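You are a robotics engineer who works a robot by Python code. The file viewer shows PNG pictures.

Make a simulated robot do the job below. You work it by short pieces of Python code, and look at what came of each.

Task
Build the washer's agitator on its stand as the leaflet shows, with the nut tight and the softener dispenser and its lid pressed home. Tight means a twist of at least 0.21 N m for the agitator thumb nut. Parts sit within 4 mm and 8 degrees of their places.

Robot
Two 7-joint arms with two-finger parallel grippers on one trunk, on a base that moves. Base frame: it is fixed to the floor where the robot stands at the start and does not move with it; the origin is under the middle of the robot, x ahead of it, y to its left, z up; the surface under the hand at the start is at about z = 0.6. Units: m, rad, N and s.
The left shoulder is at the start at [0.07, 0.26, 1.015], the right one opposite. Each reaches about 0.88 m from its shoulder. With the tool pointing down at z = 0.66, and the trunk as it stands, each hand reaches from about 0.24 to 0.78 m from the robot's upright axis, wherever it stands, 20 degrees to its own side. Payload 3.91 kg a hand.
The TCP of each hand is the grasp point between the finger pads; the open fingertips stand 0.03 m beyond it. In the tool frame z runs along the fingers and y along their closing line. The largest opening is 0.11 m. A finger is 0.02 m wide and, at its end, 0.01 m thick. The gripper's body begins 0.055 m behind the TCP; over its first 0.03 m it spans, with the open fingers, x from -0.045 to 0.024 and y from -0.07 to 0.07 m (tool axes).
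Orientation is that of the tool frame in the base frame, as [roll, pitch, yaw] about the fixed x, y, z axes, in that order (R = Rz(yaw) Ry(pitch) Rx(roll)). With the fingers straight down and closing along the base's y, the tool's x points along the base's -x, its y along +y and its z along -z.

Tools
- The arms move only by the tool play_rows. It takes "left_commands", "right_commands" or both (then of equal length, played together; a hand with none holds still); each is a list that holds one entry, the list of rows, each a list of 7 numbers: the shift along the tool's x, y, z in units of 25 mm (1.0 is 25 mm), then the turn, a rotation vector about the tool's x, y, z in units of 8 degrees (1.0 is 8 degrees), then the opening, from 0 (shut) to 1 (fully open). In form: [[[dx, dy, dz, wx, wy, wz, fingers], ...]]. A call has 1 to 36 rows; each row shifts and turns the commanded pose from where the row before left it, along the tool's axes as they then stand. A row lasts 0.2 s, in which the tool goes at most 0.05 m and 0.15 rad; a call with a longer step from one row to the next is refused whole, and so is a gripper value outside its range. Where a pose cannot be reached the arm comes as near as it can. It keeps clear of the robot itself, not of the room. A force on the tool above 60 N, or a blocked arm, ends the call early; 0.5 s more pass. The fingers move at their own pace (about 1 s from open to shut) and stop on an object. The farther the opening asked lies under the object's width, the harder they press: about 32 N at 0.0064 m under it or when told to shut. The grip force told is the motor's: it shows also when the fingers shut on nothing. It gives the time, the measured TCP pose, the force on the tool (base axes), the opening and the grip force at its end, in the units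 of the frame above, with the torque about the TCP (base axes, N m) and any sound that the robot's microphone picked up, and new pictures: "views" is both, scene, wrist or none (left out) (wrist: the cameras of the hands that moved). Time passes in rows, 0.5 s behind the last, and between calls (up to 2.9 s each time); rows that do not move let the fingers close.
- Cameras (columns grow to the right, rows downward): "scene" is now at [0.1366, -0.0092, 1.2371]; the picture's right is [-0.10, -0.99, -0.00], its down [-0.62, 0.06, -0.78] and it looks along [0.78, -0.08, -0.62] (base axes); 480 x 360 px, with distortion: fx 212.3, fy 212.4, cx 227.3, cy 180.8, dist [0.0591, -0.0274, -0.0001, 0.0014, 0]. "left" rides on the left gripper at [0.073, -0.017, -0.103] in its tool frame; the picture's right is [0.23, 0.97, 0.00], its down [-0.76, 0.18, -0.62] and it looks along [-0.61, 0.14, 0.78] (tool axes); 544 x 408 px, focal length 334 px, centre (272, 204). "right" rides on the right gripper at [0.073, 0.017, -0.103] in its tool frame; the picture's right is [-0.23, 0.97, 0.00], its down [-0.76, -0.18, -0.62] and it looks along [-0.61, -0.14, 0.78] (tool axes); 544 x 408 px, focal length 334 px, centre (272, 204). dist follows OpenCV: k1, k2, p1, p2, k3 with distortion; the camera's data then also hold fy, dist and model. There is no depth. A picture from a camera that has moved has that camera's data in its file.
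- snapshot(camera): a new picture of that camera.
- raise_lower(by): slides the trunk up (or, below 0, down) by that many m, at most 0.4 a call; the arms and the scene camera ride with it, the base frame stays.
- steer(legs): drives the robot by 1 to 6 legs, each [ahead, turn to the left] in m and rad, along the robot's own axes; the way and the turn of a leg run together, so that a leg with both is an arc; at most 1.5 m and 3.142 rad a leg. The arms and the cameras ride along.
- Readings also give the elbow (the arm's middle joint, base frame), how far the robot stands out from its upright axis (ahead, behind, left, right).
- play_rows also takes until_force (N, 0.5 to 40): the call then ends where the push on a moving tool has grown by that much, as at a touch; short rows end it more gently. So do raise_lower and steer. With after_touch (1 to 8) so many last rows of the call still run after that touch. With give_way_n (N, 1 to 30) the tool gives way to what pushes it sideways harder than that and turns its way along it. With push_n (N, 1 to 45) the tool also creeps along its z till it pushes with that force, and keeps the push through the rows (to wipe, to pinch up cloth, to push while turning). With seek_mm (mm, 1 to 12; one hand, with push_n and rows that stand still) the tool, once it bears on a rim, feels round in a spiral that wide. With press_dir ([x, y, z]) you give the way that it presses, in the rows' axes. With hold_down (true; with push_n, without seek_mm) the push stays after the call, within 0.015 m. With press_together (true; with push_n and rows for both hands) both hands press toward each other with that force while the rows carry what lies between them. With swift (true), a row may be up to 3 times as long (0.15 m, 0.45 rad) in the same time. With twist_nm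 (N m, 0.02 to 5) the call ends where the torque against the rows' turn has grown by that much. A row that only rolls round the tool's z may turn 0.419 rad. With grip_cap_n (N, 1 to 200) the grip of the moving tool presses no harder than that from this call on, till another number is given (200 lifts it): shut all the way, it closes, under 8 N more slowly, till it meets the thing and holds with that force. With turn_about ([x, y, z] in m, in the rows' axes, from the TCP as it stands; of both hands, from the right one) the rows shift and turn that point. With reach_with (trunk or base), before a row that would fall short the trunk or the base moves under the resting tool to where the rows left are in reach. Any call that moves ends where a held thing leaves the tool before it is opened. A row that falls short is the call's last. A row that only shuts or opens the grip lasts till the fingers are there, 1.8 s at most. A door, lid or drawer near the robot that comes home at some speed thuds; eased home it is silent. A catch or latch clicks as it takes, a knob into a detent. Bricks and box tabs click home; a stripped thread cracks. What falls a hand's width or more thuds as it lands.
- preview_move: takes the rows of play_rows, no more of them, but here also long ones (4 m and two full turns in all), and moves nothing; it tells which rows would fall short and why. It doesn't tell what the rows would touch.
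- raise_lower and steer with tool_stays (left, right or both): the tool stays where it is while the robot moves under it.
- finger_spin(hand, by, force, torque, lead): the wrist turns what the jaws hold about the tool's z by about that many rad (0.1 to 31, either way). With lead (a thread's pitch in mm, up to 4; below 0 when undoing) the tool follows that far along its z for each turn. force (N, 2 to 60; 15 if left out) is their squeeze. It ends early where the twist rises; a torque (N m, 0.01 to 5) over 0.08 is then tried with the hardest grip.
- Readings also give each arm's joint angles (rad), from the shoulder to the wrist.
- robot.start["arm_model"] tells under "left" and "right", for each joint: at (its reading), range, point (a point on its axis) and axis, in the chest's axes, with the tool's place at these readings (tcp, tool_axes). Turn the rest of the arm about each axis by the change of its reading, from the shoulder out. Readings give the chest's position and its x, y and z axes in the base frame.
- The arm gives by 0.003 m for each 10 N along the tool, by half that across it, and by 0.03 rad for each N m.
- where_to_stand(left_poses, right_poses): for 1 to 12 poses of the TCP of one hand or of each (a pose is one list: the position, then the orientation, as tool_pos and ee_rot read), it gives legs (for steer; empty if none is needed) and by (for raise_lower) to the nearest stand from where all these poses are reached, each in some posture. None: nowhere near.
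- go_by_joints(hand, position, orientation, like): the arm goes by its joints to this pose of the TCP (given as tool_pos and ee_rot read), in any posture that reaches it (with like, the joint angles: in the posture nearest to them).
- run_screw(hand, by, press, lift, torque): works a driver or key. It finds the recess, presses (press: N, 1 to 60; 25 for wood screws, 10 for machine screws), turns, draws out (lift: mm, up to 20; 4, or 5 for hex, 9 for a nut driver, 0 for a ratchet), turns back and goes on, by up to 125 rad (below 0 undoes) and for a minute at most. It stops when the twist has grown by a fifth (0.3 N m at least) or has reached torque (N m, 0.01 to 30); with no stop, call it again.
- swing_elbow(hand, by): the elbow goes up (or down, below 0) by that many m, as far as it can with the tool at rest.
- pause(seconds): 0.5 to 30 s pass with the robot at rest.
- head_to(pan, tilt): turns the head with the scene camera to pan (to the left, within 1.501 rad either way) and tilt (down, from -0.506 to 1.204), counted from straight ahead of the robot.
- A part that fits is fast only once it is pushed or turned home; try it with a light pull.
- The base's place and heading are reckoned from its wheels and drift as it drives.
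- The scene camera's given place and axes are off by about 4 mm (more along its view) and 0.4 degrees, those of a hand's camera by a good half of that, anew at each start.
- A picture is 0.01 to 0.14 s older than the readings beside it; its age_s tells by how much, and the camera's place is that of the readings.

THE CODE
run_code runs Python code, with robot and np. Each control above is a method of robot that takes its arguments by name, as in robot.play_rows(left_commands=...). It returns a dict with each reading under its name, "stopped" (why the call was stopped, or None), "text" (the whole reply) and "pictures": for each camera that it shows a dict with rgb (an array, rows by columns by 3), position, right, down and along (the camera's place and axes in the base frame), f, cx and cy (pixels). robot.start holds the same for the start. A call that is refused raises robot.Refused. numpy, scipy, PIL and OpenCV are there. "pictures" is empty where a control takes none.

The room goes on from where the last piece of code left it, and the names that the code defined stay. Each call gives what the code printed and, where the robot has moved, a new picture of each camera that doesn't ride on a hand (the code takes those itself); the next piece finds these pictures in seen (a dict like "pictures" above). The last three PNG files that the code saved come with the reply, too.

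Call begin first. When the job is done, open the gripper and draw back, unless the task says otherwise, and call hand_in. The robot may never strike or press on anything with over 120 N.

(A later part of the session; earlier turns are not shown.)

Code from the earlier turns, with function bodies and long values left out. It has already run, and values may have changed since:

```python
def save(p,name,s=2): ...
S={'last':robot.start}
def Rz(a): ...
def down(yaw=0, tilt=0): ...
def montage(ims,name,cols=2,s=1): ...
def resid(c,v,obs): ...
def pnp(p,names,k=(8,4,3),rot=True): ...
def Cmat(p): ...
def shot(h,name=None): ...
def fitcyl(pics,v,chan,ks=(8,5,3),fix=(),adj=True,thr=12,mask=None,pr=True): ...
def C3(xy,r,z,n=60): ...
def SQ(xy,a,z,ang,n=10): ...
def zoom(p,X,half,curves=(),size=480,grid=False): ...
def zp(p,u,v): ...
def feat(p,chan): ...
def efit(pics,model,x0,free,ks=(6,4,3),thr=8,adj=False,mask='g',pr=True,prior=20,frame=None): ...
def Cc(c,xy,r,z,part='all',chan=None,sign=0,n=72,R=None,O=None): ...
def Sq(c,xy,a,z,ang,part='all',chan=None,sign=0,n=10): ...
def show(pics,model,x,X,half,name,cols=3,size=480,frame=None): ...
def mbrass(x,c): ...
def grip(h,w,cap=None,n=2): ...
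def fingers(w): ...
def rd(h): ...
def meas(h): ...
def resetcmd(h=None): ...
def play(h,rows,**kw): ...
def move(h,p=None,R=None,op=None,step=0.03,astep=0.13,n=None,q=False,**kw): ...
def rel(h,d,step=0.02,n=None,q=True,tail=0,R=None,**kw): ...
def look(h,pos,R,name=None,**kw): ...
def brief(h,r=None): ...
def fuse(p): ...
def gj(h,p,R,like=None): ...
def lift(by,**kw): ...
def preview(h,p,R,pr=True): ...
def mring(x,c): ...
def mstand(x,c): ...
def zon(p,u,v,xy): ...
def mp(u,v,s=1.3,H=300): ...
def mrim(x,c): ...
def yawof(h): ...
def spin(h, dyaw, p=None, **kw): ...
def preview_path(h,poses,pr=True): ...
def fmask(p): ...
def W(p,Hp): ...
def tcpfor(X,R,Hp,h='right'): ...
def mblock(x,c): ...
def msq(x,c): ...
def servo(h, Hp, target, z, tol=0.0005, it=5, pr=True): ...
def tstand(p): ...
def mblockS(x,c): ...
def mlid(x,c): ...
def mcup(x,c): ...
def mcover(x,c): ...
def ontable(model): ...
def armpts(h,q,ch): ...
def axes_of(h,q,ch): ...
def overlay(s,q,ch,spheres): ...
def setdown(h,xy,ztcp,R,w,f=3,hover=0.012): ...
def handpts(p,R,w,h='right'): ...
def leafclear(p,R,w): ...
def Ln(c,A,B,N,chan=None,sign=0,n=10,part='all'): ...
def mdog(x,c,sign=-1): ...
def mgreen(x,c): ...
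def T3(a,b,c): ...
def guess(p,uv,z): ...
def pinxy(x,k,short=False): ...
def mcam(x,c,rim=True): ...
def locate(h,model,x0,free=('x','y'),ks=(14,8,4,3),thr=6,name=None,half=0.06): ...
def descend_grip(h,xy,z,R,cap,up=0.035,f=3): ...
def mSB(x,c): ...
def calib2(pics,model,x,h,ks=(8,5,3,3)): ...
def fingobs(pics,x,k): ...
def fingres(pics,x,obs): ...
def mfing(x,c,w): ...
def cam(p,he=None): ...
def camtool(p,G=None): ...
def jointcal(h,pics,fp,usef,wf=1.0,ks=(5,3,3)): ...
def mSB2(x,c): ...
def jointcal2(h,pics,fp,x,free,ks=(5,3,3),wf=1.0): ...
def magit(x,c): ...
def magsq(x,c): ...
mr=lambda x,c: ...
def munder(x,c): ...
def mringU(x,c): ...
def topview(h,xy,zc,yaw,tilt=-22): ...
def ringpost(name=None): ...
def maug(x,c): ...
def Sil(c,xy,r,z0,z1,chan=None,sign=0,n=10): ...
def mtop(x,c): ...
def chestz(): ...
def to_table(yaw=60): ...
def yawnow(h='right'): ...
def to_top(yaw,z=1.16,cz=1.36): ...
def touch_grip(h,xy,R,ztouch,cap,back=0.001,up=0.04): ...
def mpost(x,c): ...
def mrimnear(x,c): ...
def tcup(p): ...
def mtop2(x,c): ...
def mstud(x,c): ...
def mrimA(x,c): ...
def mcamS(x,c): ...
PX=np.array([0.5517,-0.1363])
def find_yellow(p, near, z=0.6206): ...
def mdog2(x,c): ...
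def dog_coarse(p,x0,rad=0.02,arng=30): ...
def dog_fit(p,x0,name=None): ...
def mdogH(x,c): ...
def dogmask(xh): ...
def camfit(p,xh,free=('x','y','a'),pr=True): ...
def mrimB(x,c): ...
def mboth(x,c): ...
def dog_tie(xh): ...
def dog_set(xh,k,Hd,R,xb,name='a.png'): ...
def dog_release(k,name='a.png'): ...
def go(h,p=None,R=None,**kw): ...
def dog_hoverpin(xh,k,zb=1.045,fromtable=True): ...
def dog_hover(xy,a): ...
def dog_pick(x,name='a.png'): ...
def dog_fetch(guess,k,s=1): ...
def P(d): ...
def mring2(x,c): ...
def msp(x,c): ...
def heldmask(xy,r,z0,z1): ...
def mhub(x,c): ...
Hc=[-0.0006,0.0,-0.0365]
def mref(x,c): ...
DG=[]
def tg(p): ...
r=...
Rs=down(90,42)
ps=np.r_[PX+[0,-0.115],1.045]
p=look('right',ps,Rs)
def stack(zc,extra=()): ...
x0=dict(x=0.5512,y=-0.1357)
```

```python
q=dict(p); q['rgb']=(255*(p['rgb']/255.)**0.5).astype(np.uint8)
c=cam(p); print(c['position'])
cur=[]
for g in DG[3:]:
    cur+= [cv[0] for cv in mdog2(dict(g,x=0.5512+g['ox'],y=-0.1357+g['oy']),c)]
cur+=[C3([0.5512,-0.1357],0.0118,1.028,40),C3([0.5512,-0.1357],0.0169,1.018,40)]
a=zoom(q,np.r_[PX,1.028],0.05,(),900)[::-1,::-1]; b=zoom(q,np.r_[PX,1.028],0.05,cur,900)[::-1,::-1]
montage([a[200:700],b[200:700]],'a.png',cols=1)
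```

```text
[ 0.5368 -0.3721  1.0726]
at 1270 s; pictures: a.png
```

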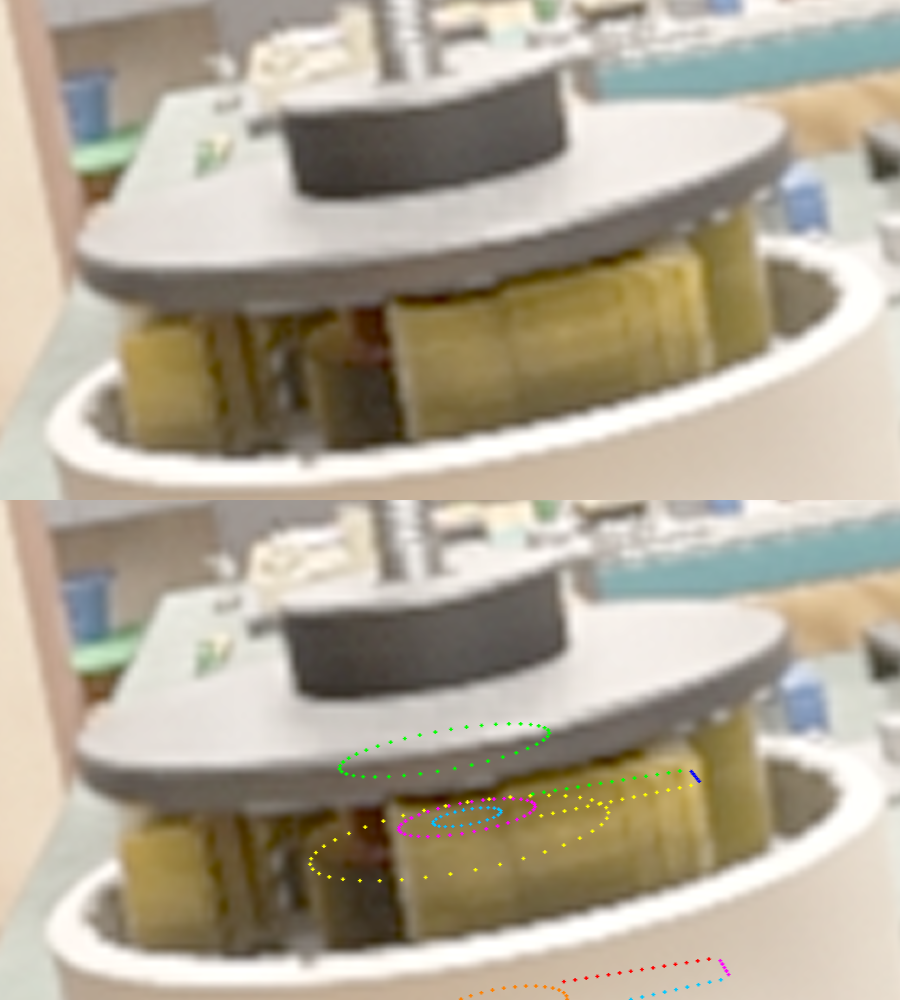

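```python
go('right',np.r_[PX+[0,-0.13],1.15],down(90))
to_table(20); grip('right',0.046)
R=down(10)
go('right',[0.62,-0.50,0.76],R)
print(preview('right',[0.677,-0.509,0.641],R), preview('right',[0.673,-0.579,0.641],R))
p1=look('right',[0.665,-0.509,0.71],R); save(p1,'b.png')
xw0=dict(x=0.677,y=-0.509,z=0.617,t=0.003,ro=0.0148,ri=0.0048)
xw=efit([p1],mring,xw0,['x','y'],ks=(14,8,4,3),mask=fmask,thr=6)
show([p1],mring,xw,[xw['x'],xw['y'],0.615],0.03,'a.png',size=500)
```

```text
every row is in reach
every row is in reach
True True
{'x': 0.6766, 'y': -0.5081} med 0.19 inl 94/121
at 1284 s; pictures: scene, b.png, a.png
```

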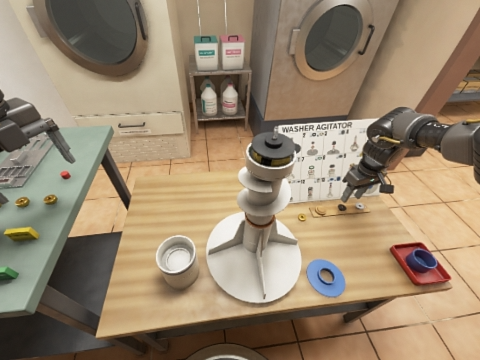

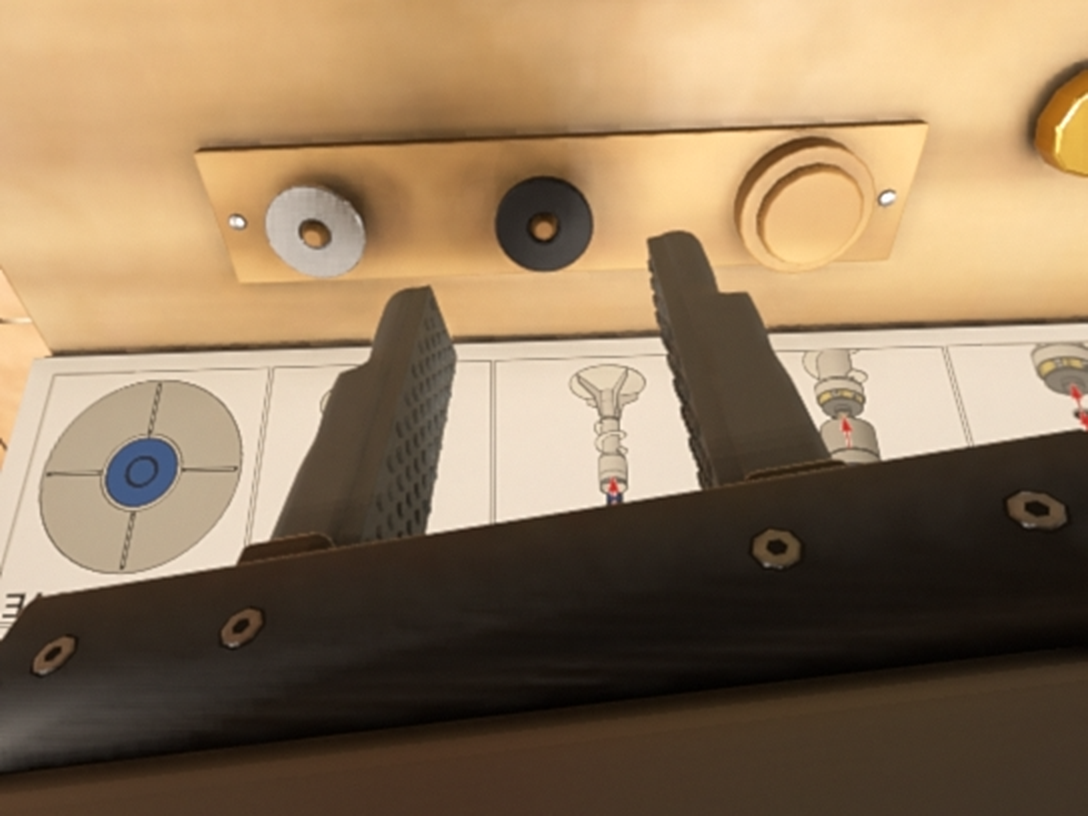

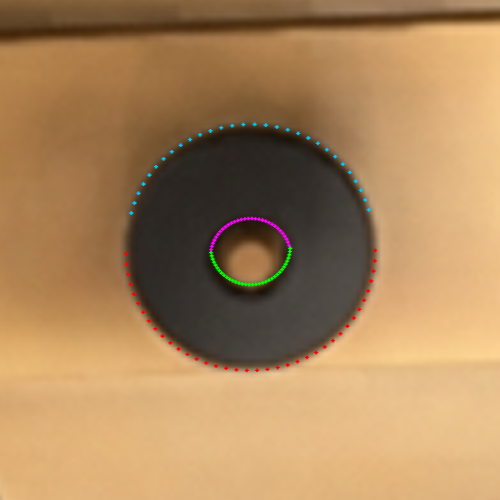

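```python
R=down(0)
p2=look('right',[xw['x'],xw['y'],0.662],R)
xw=efit([p2],mring,xw,['x','y','ri'],ks=(6,4,3),mask=fmask,thr=6)
xw2=efit([p1,p2],mring,xw,['x','y','z','t','ro','ri'],ks=(4,3),mask=fmask,thr=6)
show([p2],mring,xw,[xw['x'],xw['y'],0.615],0.03,'a.png',size=500)
z0=descend_grip('right',[xw['x'],xw['y']],0.6415,R,14,up=0.04)
p=shot('right'); save(p,'b.png')
hw=efit([p],mring,dict(xw,x=0,y=0,z=0.617-z0),['x','y'],frame='H',mask=fmask,ks=(6,4,3),thr=5)
show([p],mring,hw,[0,0,-0.026],0.025,'c.png',size=500,frame='H')
```

```text
{'x': 0.6764, 'y': -0.5081, 'ri': 0.0049} med 0.18 inl 105/126
{'x': 0.6768, 'y': -0.5081, 'z': 0.6159, 't': 0.002, 'ro': 0.015, 'ri': 0.0046} med 0.21 inl 197/245
right p [ 0.6764 -0.5081  0.6407] z [-0.002  0.005 -1.   ] yaw -0.0 F [0.0, -0.06, 0.15] T [0.02, 0.04, -0.02] w 0.0294 11.6 | stop:  | 
{'x': 0.0011, 'y': -0.0002} med 0.13 inl 114/115
at 1291 s; pictures: scene, a.png, b.png, c.png
```

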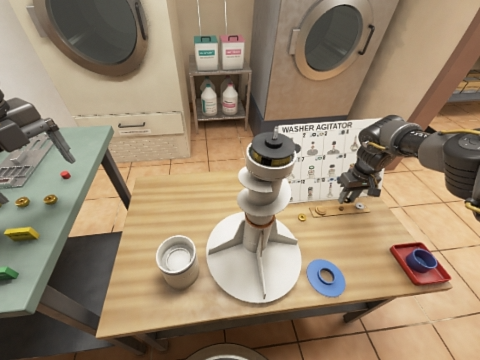

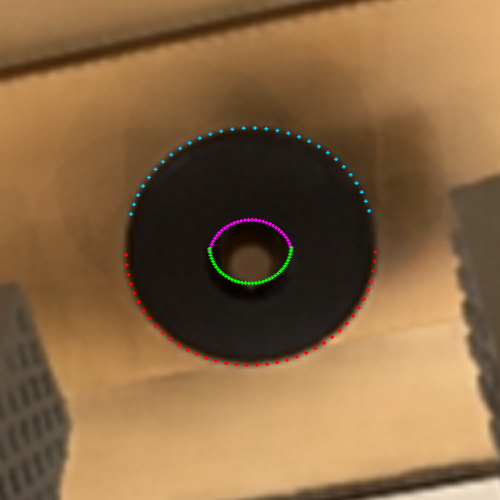

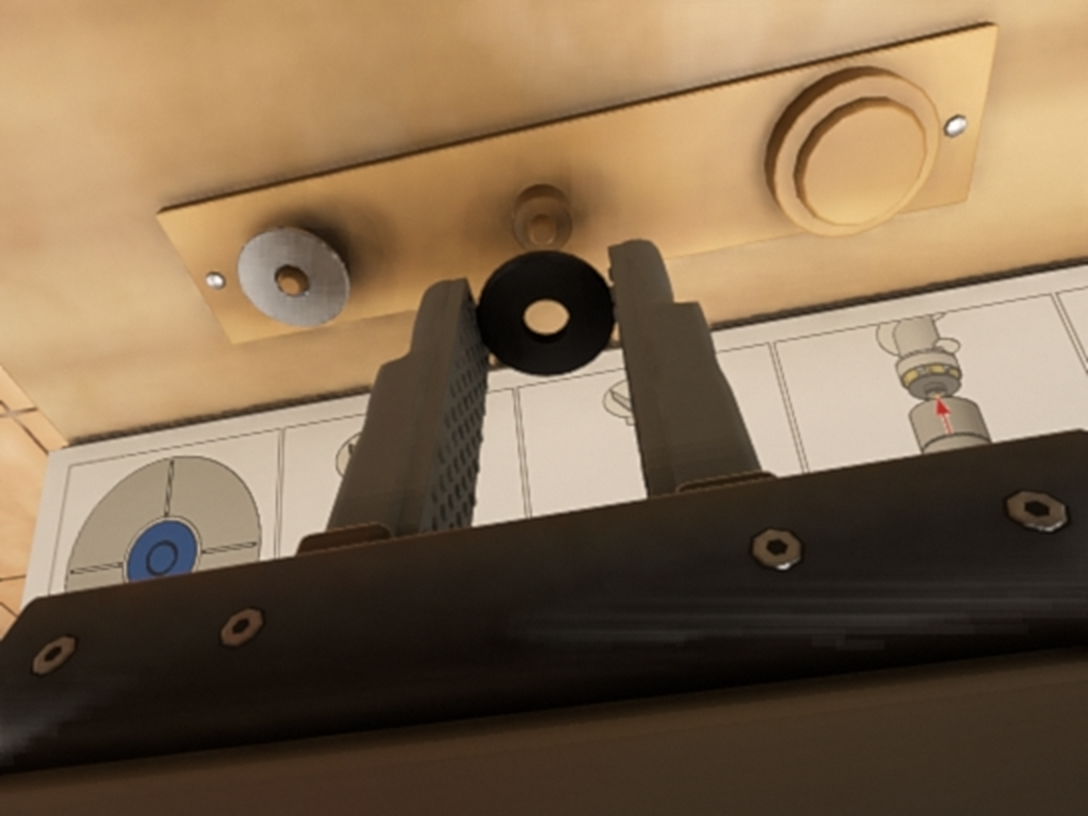

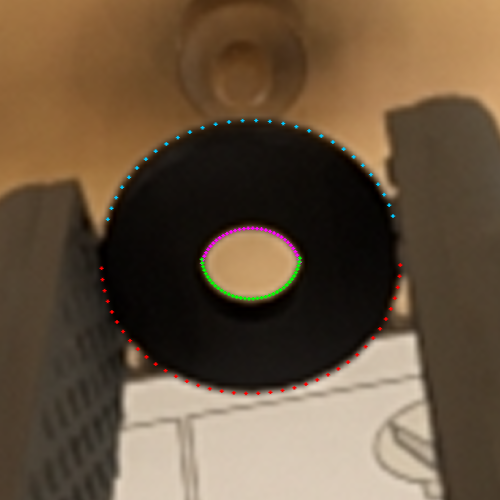

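```python
Hw=[hw['x']-0.0003,hw['y'],hw['z']-0.003]
HM=heldmask([hw['x'],hw['y']],0.015,hw['z']-0.003,hw['z'])
go('right',[0.65,-0.50,0.72],down(0))
to_top(270,z=1.16)
PV=[]
for yaw in (270,90):
    if yaw==90: go('right',np.r_[PX,1.16]); spin('right',-180)
    R=down(yaw); fw=Rz(yaw)[:2,0]
    PV.append(look('right',tcpfor(np.r_[PX+fw*0.012,1.10],R,Hw),R))
def mcov(x,c):
    xy=[x['x']+x['cx'],x['y']+x['cy']]
    return [Cc(c,xy,x['rc'],x['zc'],'near',[1,1,1],0),Cc(c,xy,x['rc'],x['zc'],'far',[1,1,1],0),Cc(c,xy,x['rb'],x['zc']+0.0118,'near',[1,1,1],-1,n=48),Cc(c,xy,x['rb'],x['zc']+0.0118,'far',[1,1,1],0,n=48)]
XC=dict(x=0.5512,y=-0.1357,cx=0.0,cy=0.0,rc=0.0395,rb=0.0156,zc=1.036,zt=1.0695)
for p in PV:
    s=efit([p],mstud,XC,['x','y'],ks=(5,3,2),mask=HM,thr=5)
    x=efit([p],mcov,XC,['x','y','rb','rc'],ks=(4,3,2),mask=HM,thr=4)
    p['s']=s;p['x']=x
montage([zoom(p,np.r_[PX,1.05],0.045,[cv[0][cv[3]] for cv in mstud(p['s'],cam(p))+mcov(p['x'],cam(p))],700) for p in PV],'a.png')
```

```text
{'x': 0.5526, 'y': -0.1362} med 0.42 inl 10/12
{'x': 0.5519, 'y': -0.136, 'rb': 0.0158, 'rc': 0.0396} med 0.23 inl 61/73
{'x': 0.5532, 'y': -0.1369} med 0.38 inl 12/16
{'x': 0.5523, 'y': -0.1367, 'rb': 0.0159, 'rc': 0.0397} med 0.11 inl 73/74
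at 1319 s; pictures: scene, a.png
```

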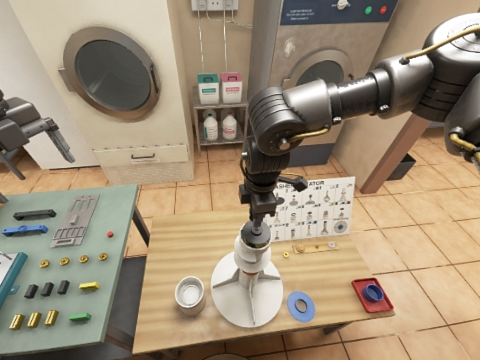

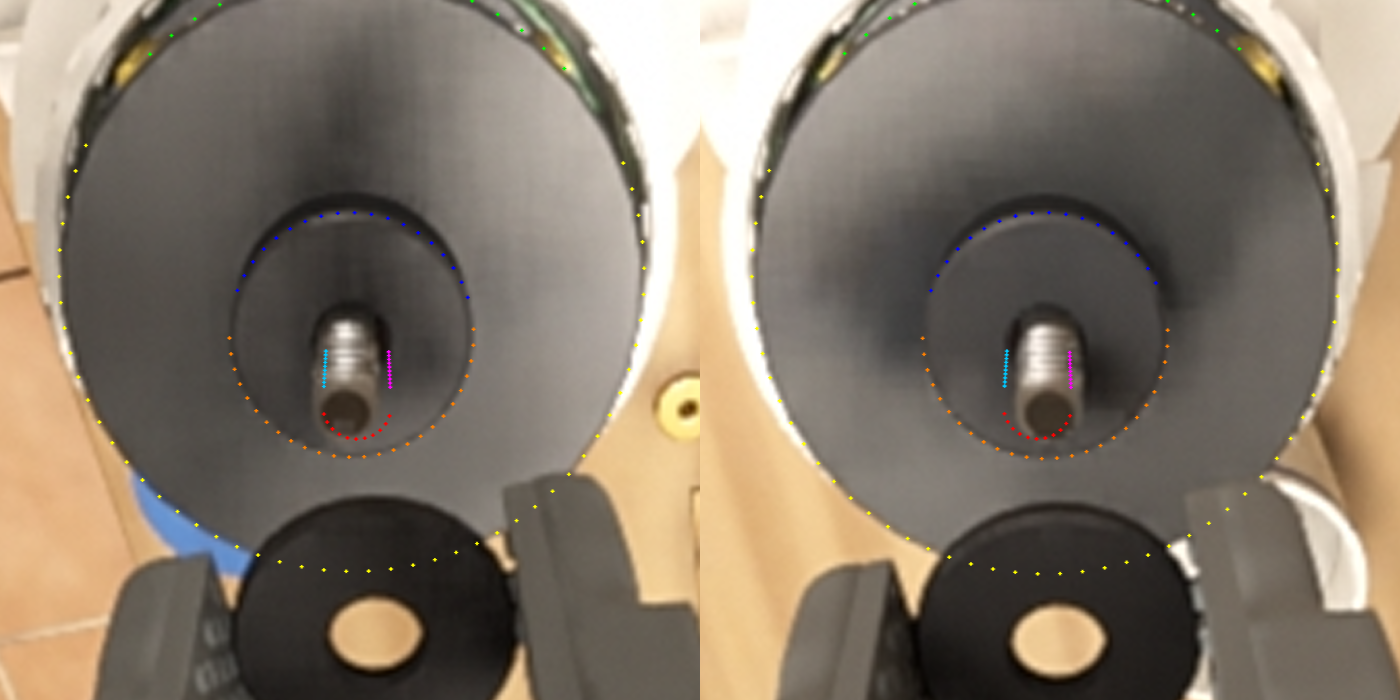

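```python
def mtip(x,c): return [Cc(c,[x['x'],x['y']],x['rt'],x['zt'],'all',[1,1,1],1,n=24)]
offs=[]
for p in PV:
    s=efit([p],mtip,dict(p['x'],rt=0.0028,x=p['x']['x']-0.0007),['x','y','rt'],ks=(2.5,2,2),mask=HM,thr=4); p['s']=s
    offs.append([p['x']['x']-s['x'],p['x']['y']-s['y']]); print('cover-stud',np.round(np.array(offs[-1])*1e3,2))
montage([zoom(p,np.r_[PX,1.06],0.02,[cv[0][cv[3]] for cv in mtip(p['s'],cam(p))+mcov(p['x'],cam(p))],600) for p in PV],'a.png')
```

```text
{'x': 0.5512, 'y': -0.1367, 'rt': 0.0028} med 0.08 inl 23/23
cover-stud [0.75 0.73]
{'x': 0.552, 'y': -0.1356, 'rt': 0.0029} med 0.09 inl 23/23
cover-stud [ 0.28 -1.16]
at 1319 s; pictures: a.png
```

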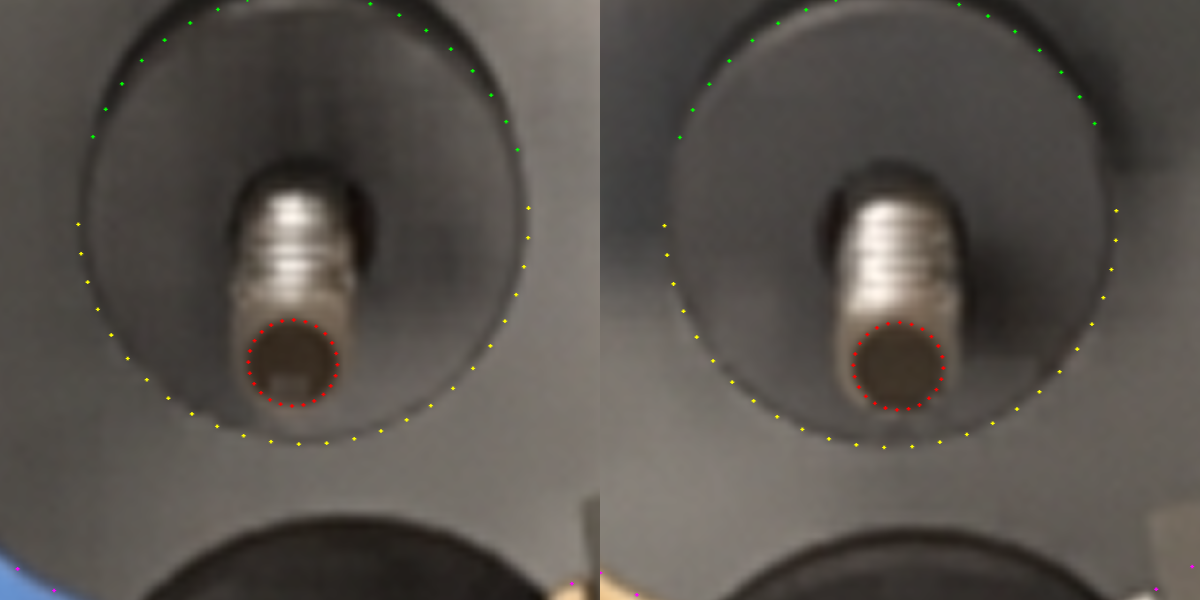

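```python
XC.update(cx=0.0005,cy=-0.0002,zc=1.0355,zt=1.071,rt=0.00285,rb=0.0158,rc=0.0396,x=0.5516,y=-0.1361)
def tg(p):
    x=efit([p],mcov,XC,['x','y'],ks=(4,3,2),mask=HM,thr=4,pr=False); S['lastfit']=x; return np.array([x['x'],x['y']])
p=shot('right')
hw2=efit([p],mring,hw,['x','y'],frame='H',mask=fmask,ks=(3,2),thr=5)
d=tg(p)-W(p,Hw)[:2]
rel('right',np.r_[d,1.076-W(p,Hw)[2]],n=5,tail=1)
p,d=servo('right',Hw,tg,1.075,tol=0.0004,it=7); print(S['lastfit']['_n'])
show([p],lambda x,c:mcov(x,c)+mtip(x,c),S['lastfit'],np.r_[PX,1.06],0.05,'a.png',size=700)
```

```text
{'x': 0.0011, 'y': -0.0002} med 0.15 inl 117/117
  servo [ 1.22 -1.42  0.13]
  servo [ 0.41  0.5  -0.29]
  servo [ 0.2  -0.57 -0.6 ]
  servo [ 0.08 -0.16  0.03]
40
at 1323 s; pictures: scene, a.png
```

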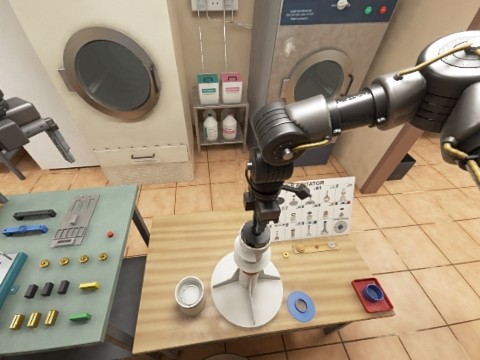

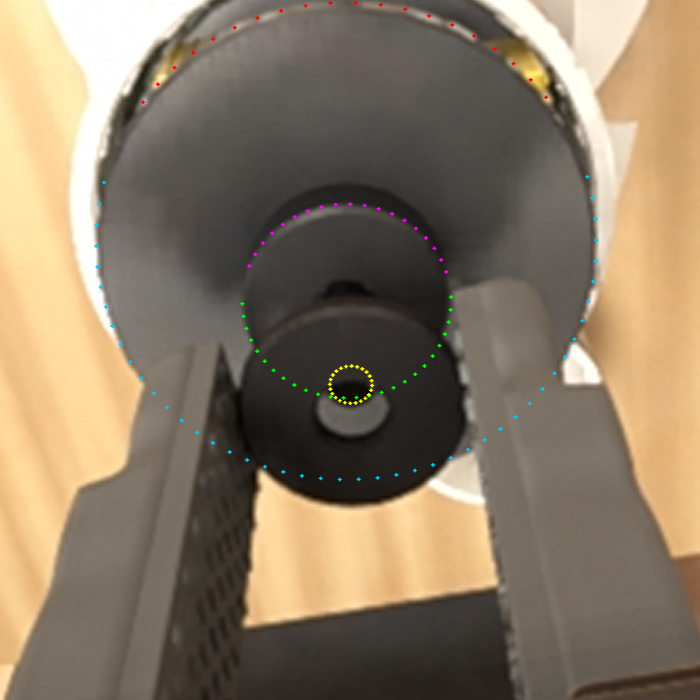

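```python
r=rel('right',[0,0,-0.012],n=12,until_force=1.5,q=False)
p=shot('right'); print(W(p,Hw),tg(p)); show([p],lambda x,c:mcov(x,c)+mtip(x,c),S['lastfit'],np.r_[PX,1.06],0.035,'a.png',size=600)
```

```text
right p [ 0.5522 -0.1372  1.0957] z [ 0. -0. -1.] yaw 90.0 F [0.3, 0.1, 0.3] T [0.01, 0.03, 0.0] w 0.0294 12.0 | stop: stopped in row 9 (right hand): the force on the tool changed by as much as was asked; the commanded pose now lies on the row's line, as far along as the tool got | 
[ 0.5526 -0.1366  1.0686] [ 0.5523 -0.1368]
at 1325 s; pictures: scene, a.png
```

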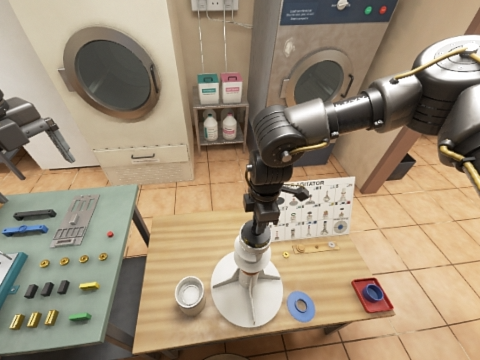

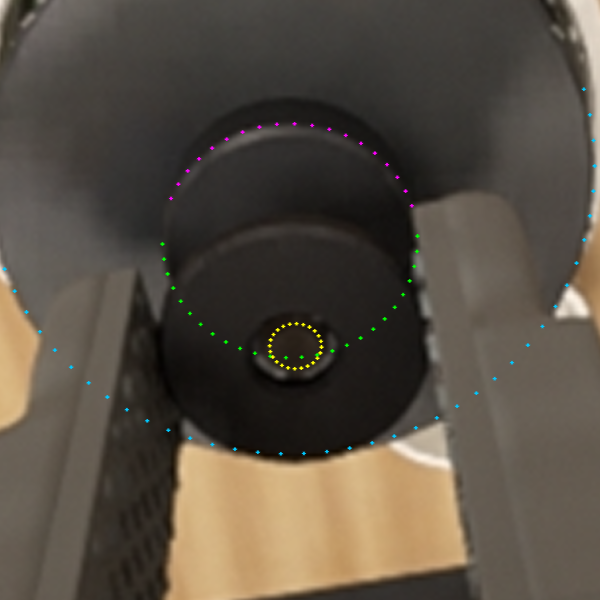

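```python
r=rel('right',[0,0,-0.010],n=10,until_force=2.5,q=False)
p=shot('right'); print(W(p,Hw),tg(p)); show([p],lambda x,c:mcov(x,c)+mtip(x,c),S['lastfit'],np.r_[PX,1.06],0.035,'a.png',size=600)
if not r['stopped']:
    r=rel('right',[0,0,-0.012],n=12,until_force=2.5,q=False)
    p=shot('right'); print(W(p,Hw),tg(p)); show([p],lambda x,c:mcov(x,c)+mtip(x,c),S['lastfit'],np.r_[PX,1.06],0.035,'b.png',size=600)
```

```text
right p [ 0.551  -0.1385  1.0951] z [-0.    -0.001 -1.   ] yaw 90.1 F [0.2, 0.5, 0.4] T [-0.01, -0.01, -0.02] w 0.0294 12.0 | stop: stopped in row 2 (right hand): the force on the tool changed by as much as was asked; the commanded pose now lies on the row's line, as far along as the tool got | 
[ 0.5516 -0.1374  1.0683] [ 0.5513 -0.1376]
at 1326 s; pictures: scene, a.png
```

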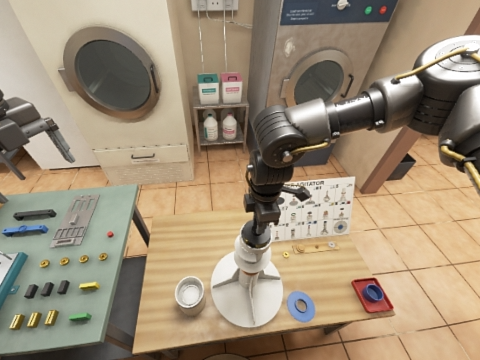

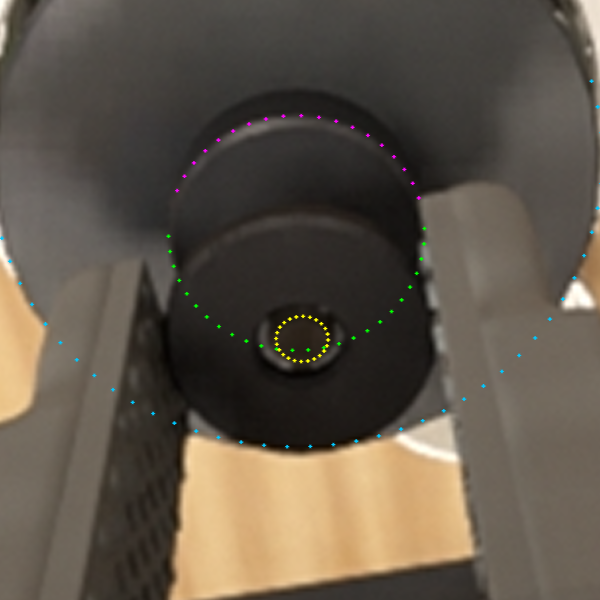

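```python
def bright(p,g=0.45):
    q=dict(p); q['rgb']=(255*(p['rgb']/255.)**g).astype(np.uint8); return q
q=bright(p)
hw3=efit([q],mring,hw,['x','y'],frame='H',mask=fmask,ks=(3,2),thr=4)
show([q],mring,hw,[0,0,-0.024],0.018,'a.png',size=700,frame='H')
for i in range(2):
    r=rel('right',[0,0,-0.0007],n=1,tail=3,q=False)
p=shot('right'); print(W(p,Hw),tg(p))
show([bright(p)],mring,hw,[0,0,-0.024],0.018,'b.png',size=700,frame='H')
```

```text
{'x': 0.0013, 'y': -0.0003} med 0.38 inl 74/106
right p [ 0.5518 -0.1383  1.095 ] z [-0.  0. -1.] yaw 90.1 F [0.02, 0.52, 2.9] T [0.05, 0.02, 0.02] w 0.0294 11.7 | stop:  | 
right p [ 0.5521 -0.1378  1.0949] z [ 0.  0. -1.] yaw 90.1 F [-0.36, 0.5, 2.89] T [0.03, -0.01, 0.02] w 0.0294 11.9 | stop:  | 
[ 0.5525 -0.1371  1.0684] [ 0.5521 -0.1372]
at 1328 s; pictures: scene, a.png, b.png
```

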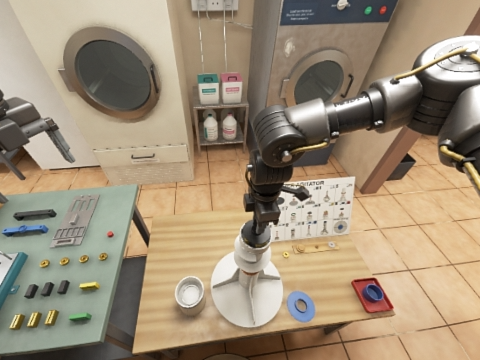

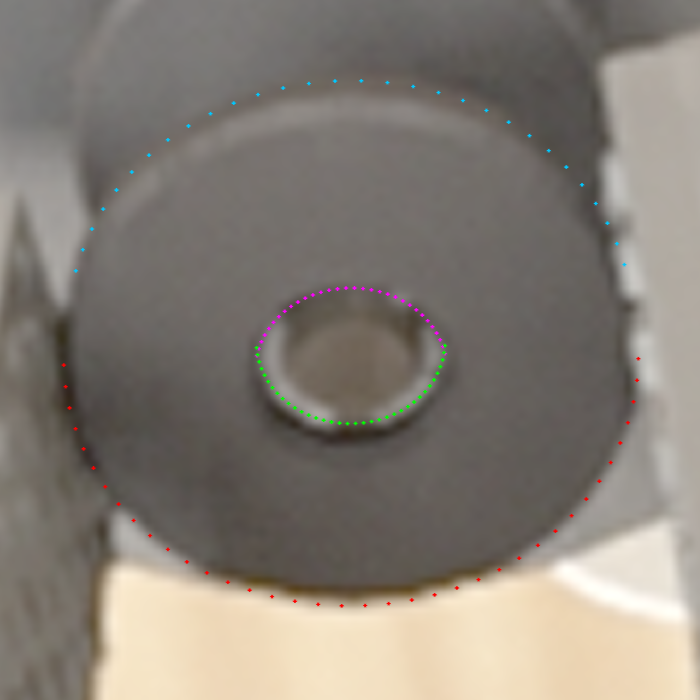

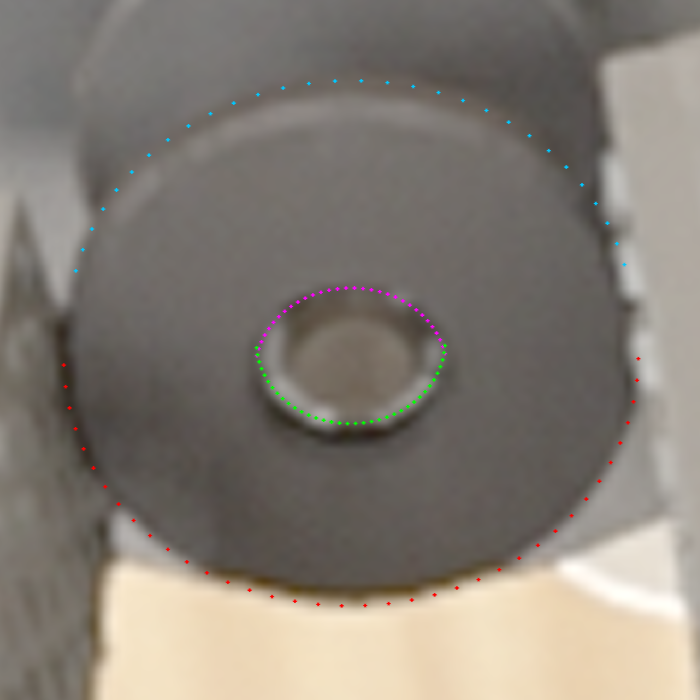

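```python
rel('right',[0,0,0.004],n=2,tail=1)
Hw=[-0.0001,hw['y'],hw['z']-0.003+0.002]
p,d=servo('right',Hw,tg,1.074,tol=0.0004,it=7)
r=rel('right',[0,0,-0.012],n=12,until_force=2,q=False)
p=shot('right'); print(W(p,Hw),tg(p)); show([bright(p)],mring,hw,[0,0,-0.024],0.018,'b.png',size=600,frame='H')
```

```text
servo [-0.17  2.    1.33]
  servo [0.44 0.21 1.4 ]
  servo [ 0.16 -0.92  0.19]
  servo [ 0.19  0.06 -0.14]
right p [ 0.5518 -0.1367  1.0875] z [-0.    -0.001 -1.   ] yaw 90.1 F [-0.4, 0.3, -0.4] T [0.02, -0.03, 0.03] w 0.0294 11.6 | stop:  | 
[ 0.5522 -0.1364  1.0624] [ 0.5517 -0.1366]
at 1333 s; pictures: scene, b.png
```

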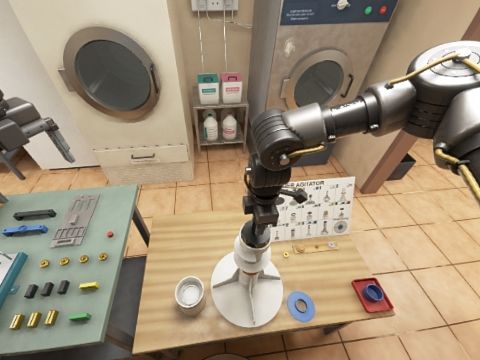

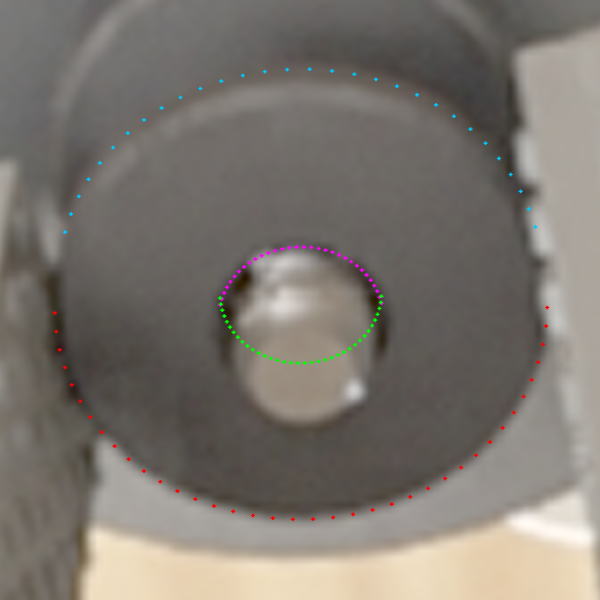

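```python
r=rel('right',[0,0,-0.016],n=16,until_force=2.5,q=False)
p=shot('right'); print(W(p,Hw),tg(p))
grip('right',0.042,n=3); brief('right')
rel('right',[0,0,0.012],n=3); 
p=look('right',np.r_[PX,1.115],down(90)); print(tg(p))
show([bright(p,0.6)],mcov,S['lastfit'],np.r_[PX,1.05],0.035,'a.png',size=600)
```

```text
right p [ 0.5525 -0.137   1.0782] z [-0.001 -0.001 -1.   ] yaw 90.0 F [0.4, -0.3, 0.6] T [-0.01, 0.01, -0.01] w 0.0294 12.2 | stop: stopped in row 11 (right hand): the force on the tool changed by as much as was asked; the commanded pose now lies on the row's line, as far along as the tool got | 
[ 0.5528 -0.1372  1.0533] [ 0.5519 -0.137 ]
right p [ 0.5524 -0.1365  1.0782] z [-0.001 -0.001 -1.   ] yaw 90.1 F [-0.17, 0.11, 0.32] T [0.02, -0.06, 0.02] w 0.0422 0.0 | stop:  | 
[ 0.5515 -0.1365]
at 1339 s; pictures: scene, a.png
```

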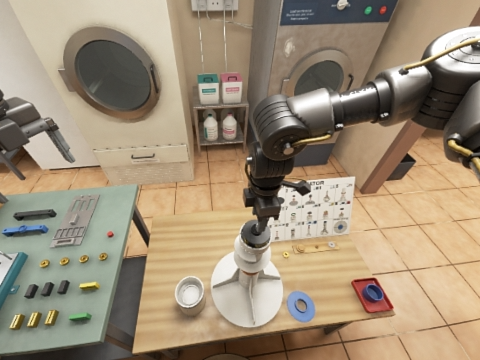

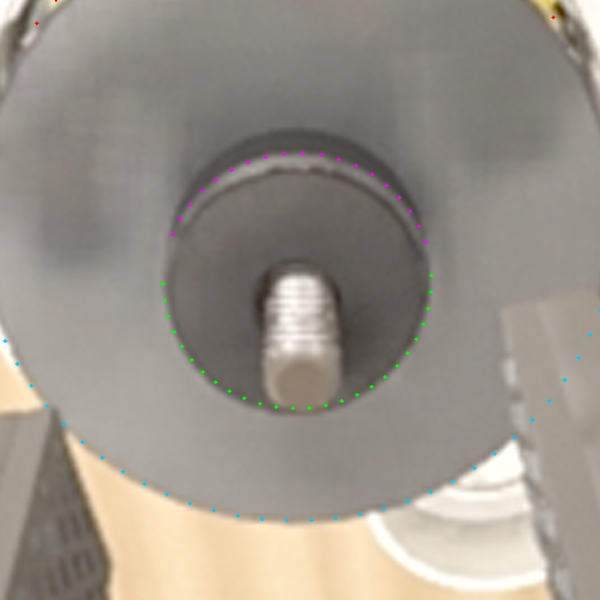

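```python
to_table(20); grip('right',0.044)
R=down(0)
go('right',[0.62,-0.55,0.76],R)
print(preview('right',[0.673,-0.579,0.641],R),preview('right',[0.665,-0.579,0.70],R))
p1=look('right',[0.662,-0.579,0.70],R); save(p1,'b.png')
BW=[-1,0,1]
def msteel(x,c):
    xy=[x['x'],x['y']]; z1=x['z']; z0=x['z']-x['t']
    return [Cc(c,xy,x['ro'],z1,'far',BW,-1),Cc(c,xy,x['ro'],z0,'near',BW,-1),Cc(c,xy,x['ri'],z1,'near',[1,1,1],1,n=36)]
xw0=dict(x=0.673,y=-0.579,z=0.618,t=0.002,ro=0.0145,ri=0.0048)
xw=efit([p1],msteel,xw0,['x','y'],ks=(14,8,4,3),mask=fmask,thr=4)
show([p1],msteel,xw,[xw['x'],xw['y'],0.617],0.03,'a.png',size=500)
```

```text
every row is in reach
every row is in reach
True True
{'x': 0.6732, 'y': -0.5777} med 0.14 inl 75/83
at 1352 s; pictures: scene, b.png, a.png
```

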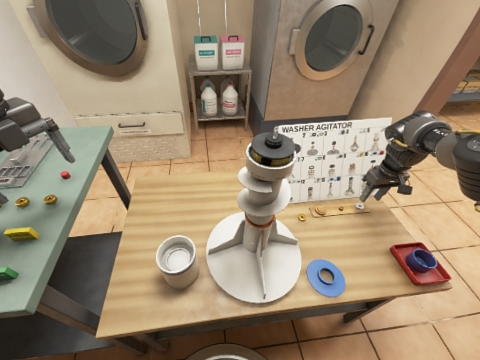

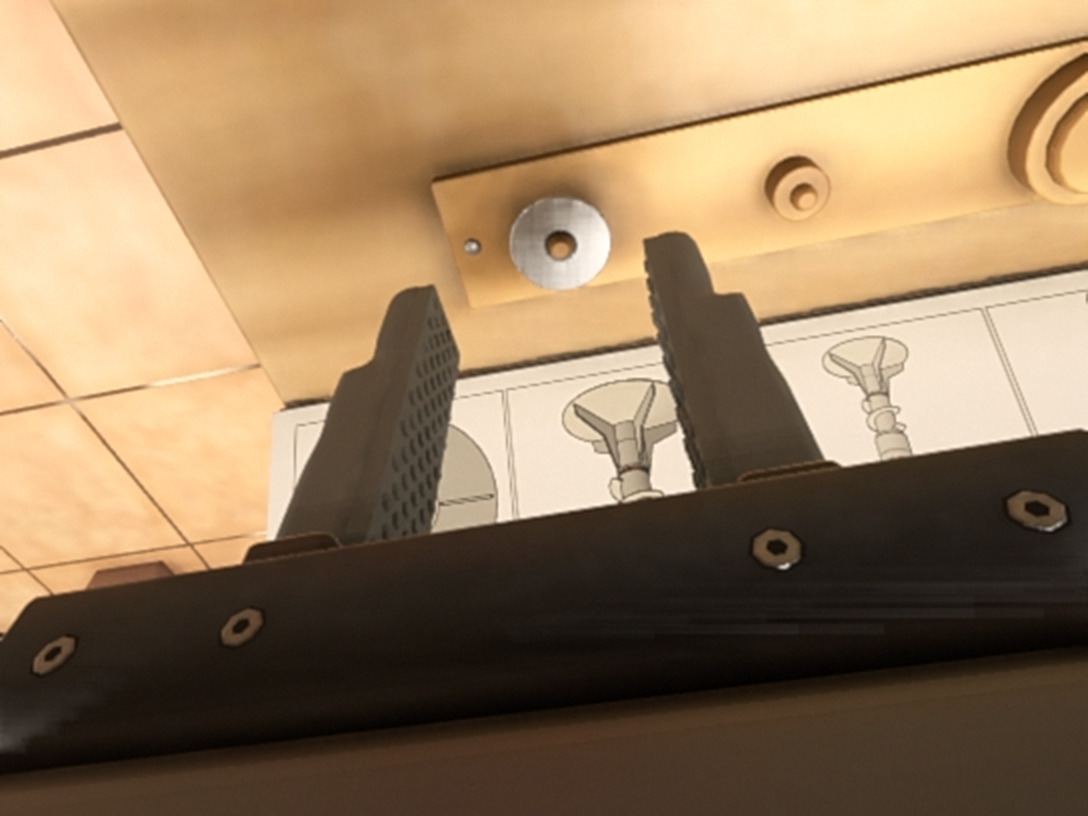

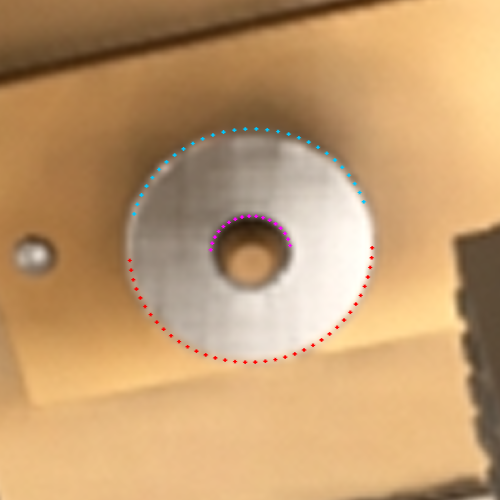

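```python
p3=look('right',[0.662,-0.51,0.68],R)
p4=look('right',[0.62,-0.62,0.68],R)
p2=look('right',[xw['x'],xw['y'],0.665],R)
xw2=efit([p1,p2,p3,p4],msteel,xw,['x','y','z','ro','ri'],ks=(5,4,3),mask=fmask,thr=4)
xw=efit([p2],msteel,xw2,['x','y'],ks=(4,3),mask=fmask,thr=4)
show([p1,p3,p4,p2],msteel,xw2,[xw['x'],xw['y'],0.617],0.025,'a.png',size=400,cols=2)
```

```text
{'x': 0.6746, 'y': -0.5783, 'z': 0.6157, 'ro': 0.0148, 'ri': 0.0047} med 0.47 inl 137/215
{'x': 0.6747, 'y': -0.5786} med 0.19 inl 60/78
at 1357 s; pictures: scene, a.png
```

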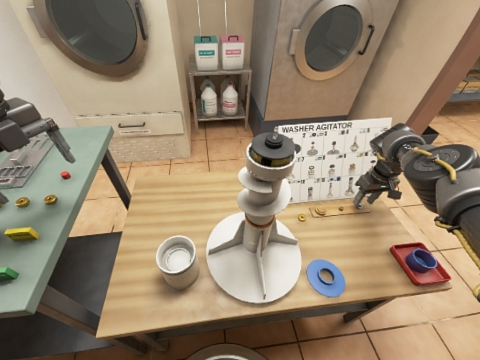

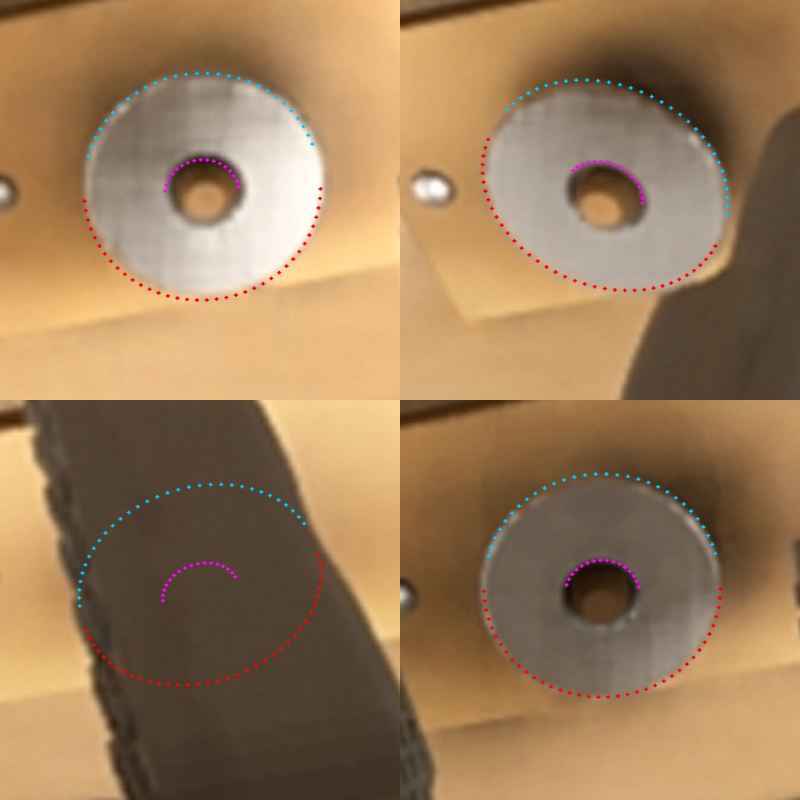

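```python
z0=descend_grip('right',[xw['x']-0.0005,xw['y']],0.6415,R,14,up=0.04)
p=shot('right'); save(p,'b.png')
def msteelH(x,c):
    xy=[x['x'],x['y']]; z1=x['z']; z0=x['z']-x['t']
    return [Cc(c,xy,x['ro'],z1,'far',BW,-1),Cc(c,xy,x['ro'],z0,'near',BW,-1),Cc(c,xy,x['ri'],z1,'near',BW,1,n=36),Cc(c,xy,x['ri'],z0,'far',BW,1,n=36)]
hw=efit([p],msteelH,dict(xw,x=0,y=0,z=0.617-z0),['x','y','t','ro','ri'],frame='H',mask=fmask,ks=(6,4,3),thr=5)
show([p],msteelH,hw,[0,0,-0.026],0.025,'c.png',size=500,frame='H')
```

```text
right p [ 0.6748 -0.5787  0.6414] z [-0.    -0.001 -1.   ] yaw 0.0 F [-0.02, 0.15, 0.29] T [0.0, 0.0, 0.01] w 0.0295 11.6 | stop:  | 
{'x': -0.0008, 'y': 0.0001, 't': 0.0003, 'ro': 0.0146, 'ri': 0.0046} med 0.17 inl 67/68
at 1363 s; pictures: scene, b.png, c.png
```

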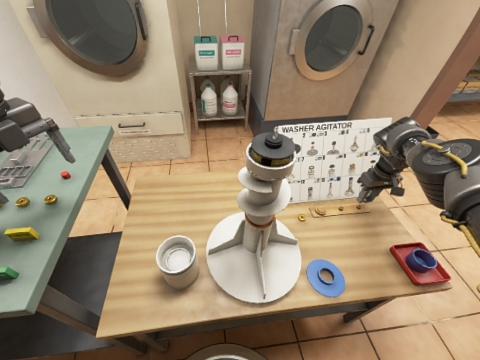

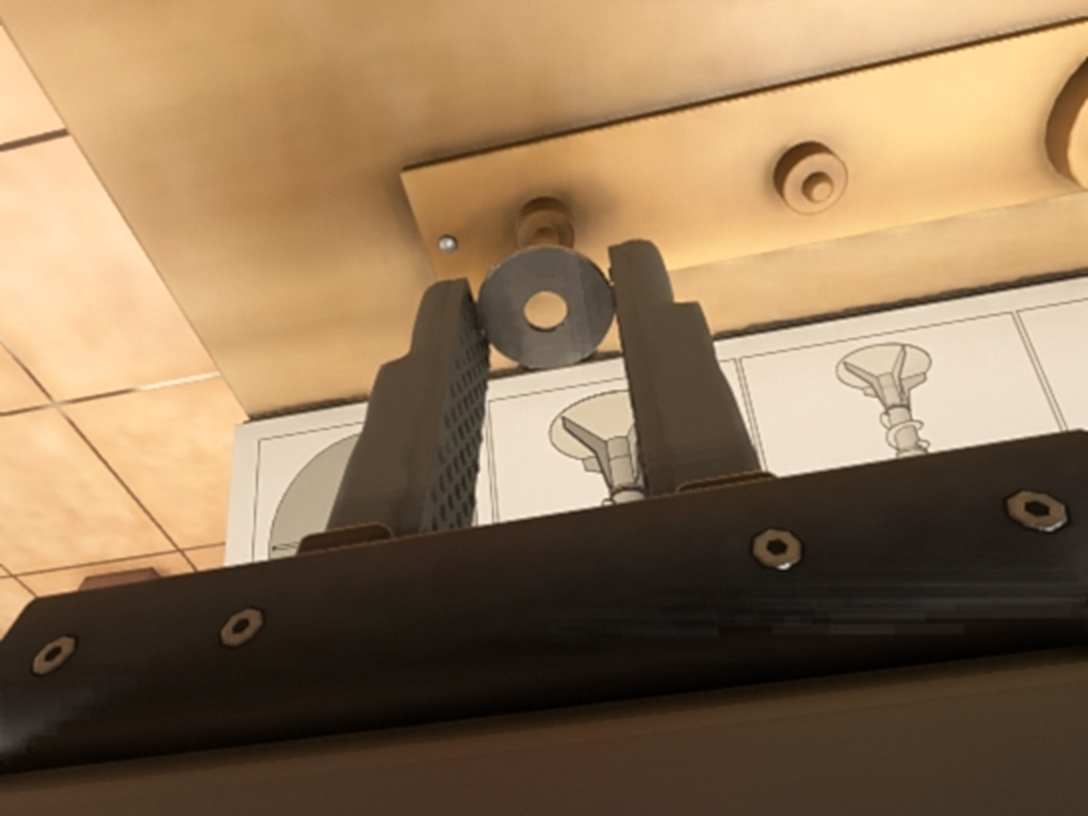

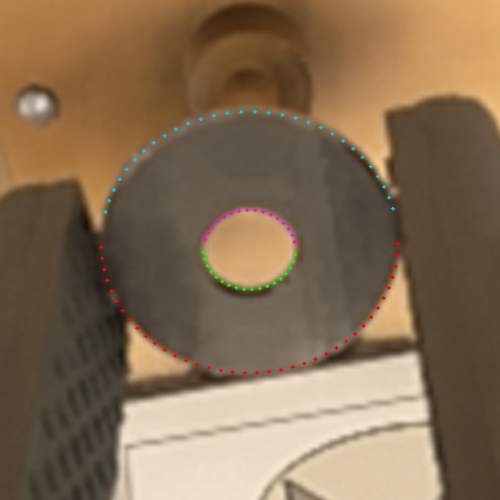

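```python
Hw=[hw['x'],hw['y'],-0.0254]
HM=heldmask([hw['x'],hw['y']],0.015,-0.0256,-0.0236)
go('right',[0.65,-0.55,0.72],down(0))
to_top(90,z=1.16)
R=down(90); fw=Rz(90)[:2,0]
def mcov2(x,c): return mcov(x,c)[:2]
def retie(Hp,z=1.10):
    p=look('right',tcpfor(np.r_[PX+fw*0.012,z],R,Hp),R)
    x=efit([p],mcov2,XC,['x','y'],ks=(4,3,2),mask=HM,thr=4)
    s=efit([p],mtipS,x,['x','y'],ks=(3,2,2),mask=HM,thr=4)
    show([p],lambda _,c:mcov2(x,c)+mtipS(s,c),x,np.r_[PX,1.055],0.045,'a.png',size=700)
    return p,x,s
def mtipS(x,c): return [Cc(c,[x['x'],x['y']],x['rt'],x['zt'],'all',[1,1,1],0,n=24)]
p,x,s=retie(Hw)
```

```text
{'x': 0.5519, 'y': -0.1351} med 0.34 inl 25/34
{'x': 0.552, 'y': -0.1348} med 0.62 inl 12/18
at 1378 s; pictures: scene, a.png
```

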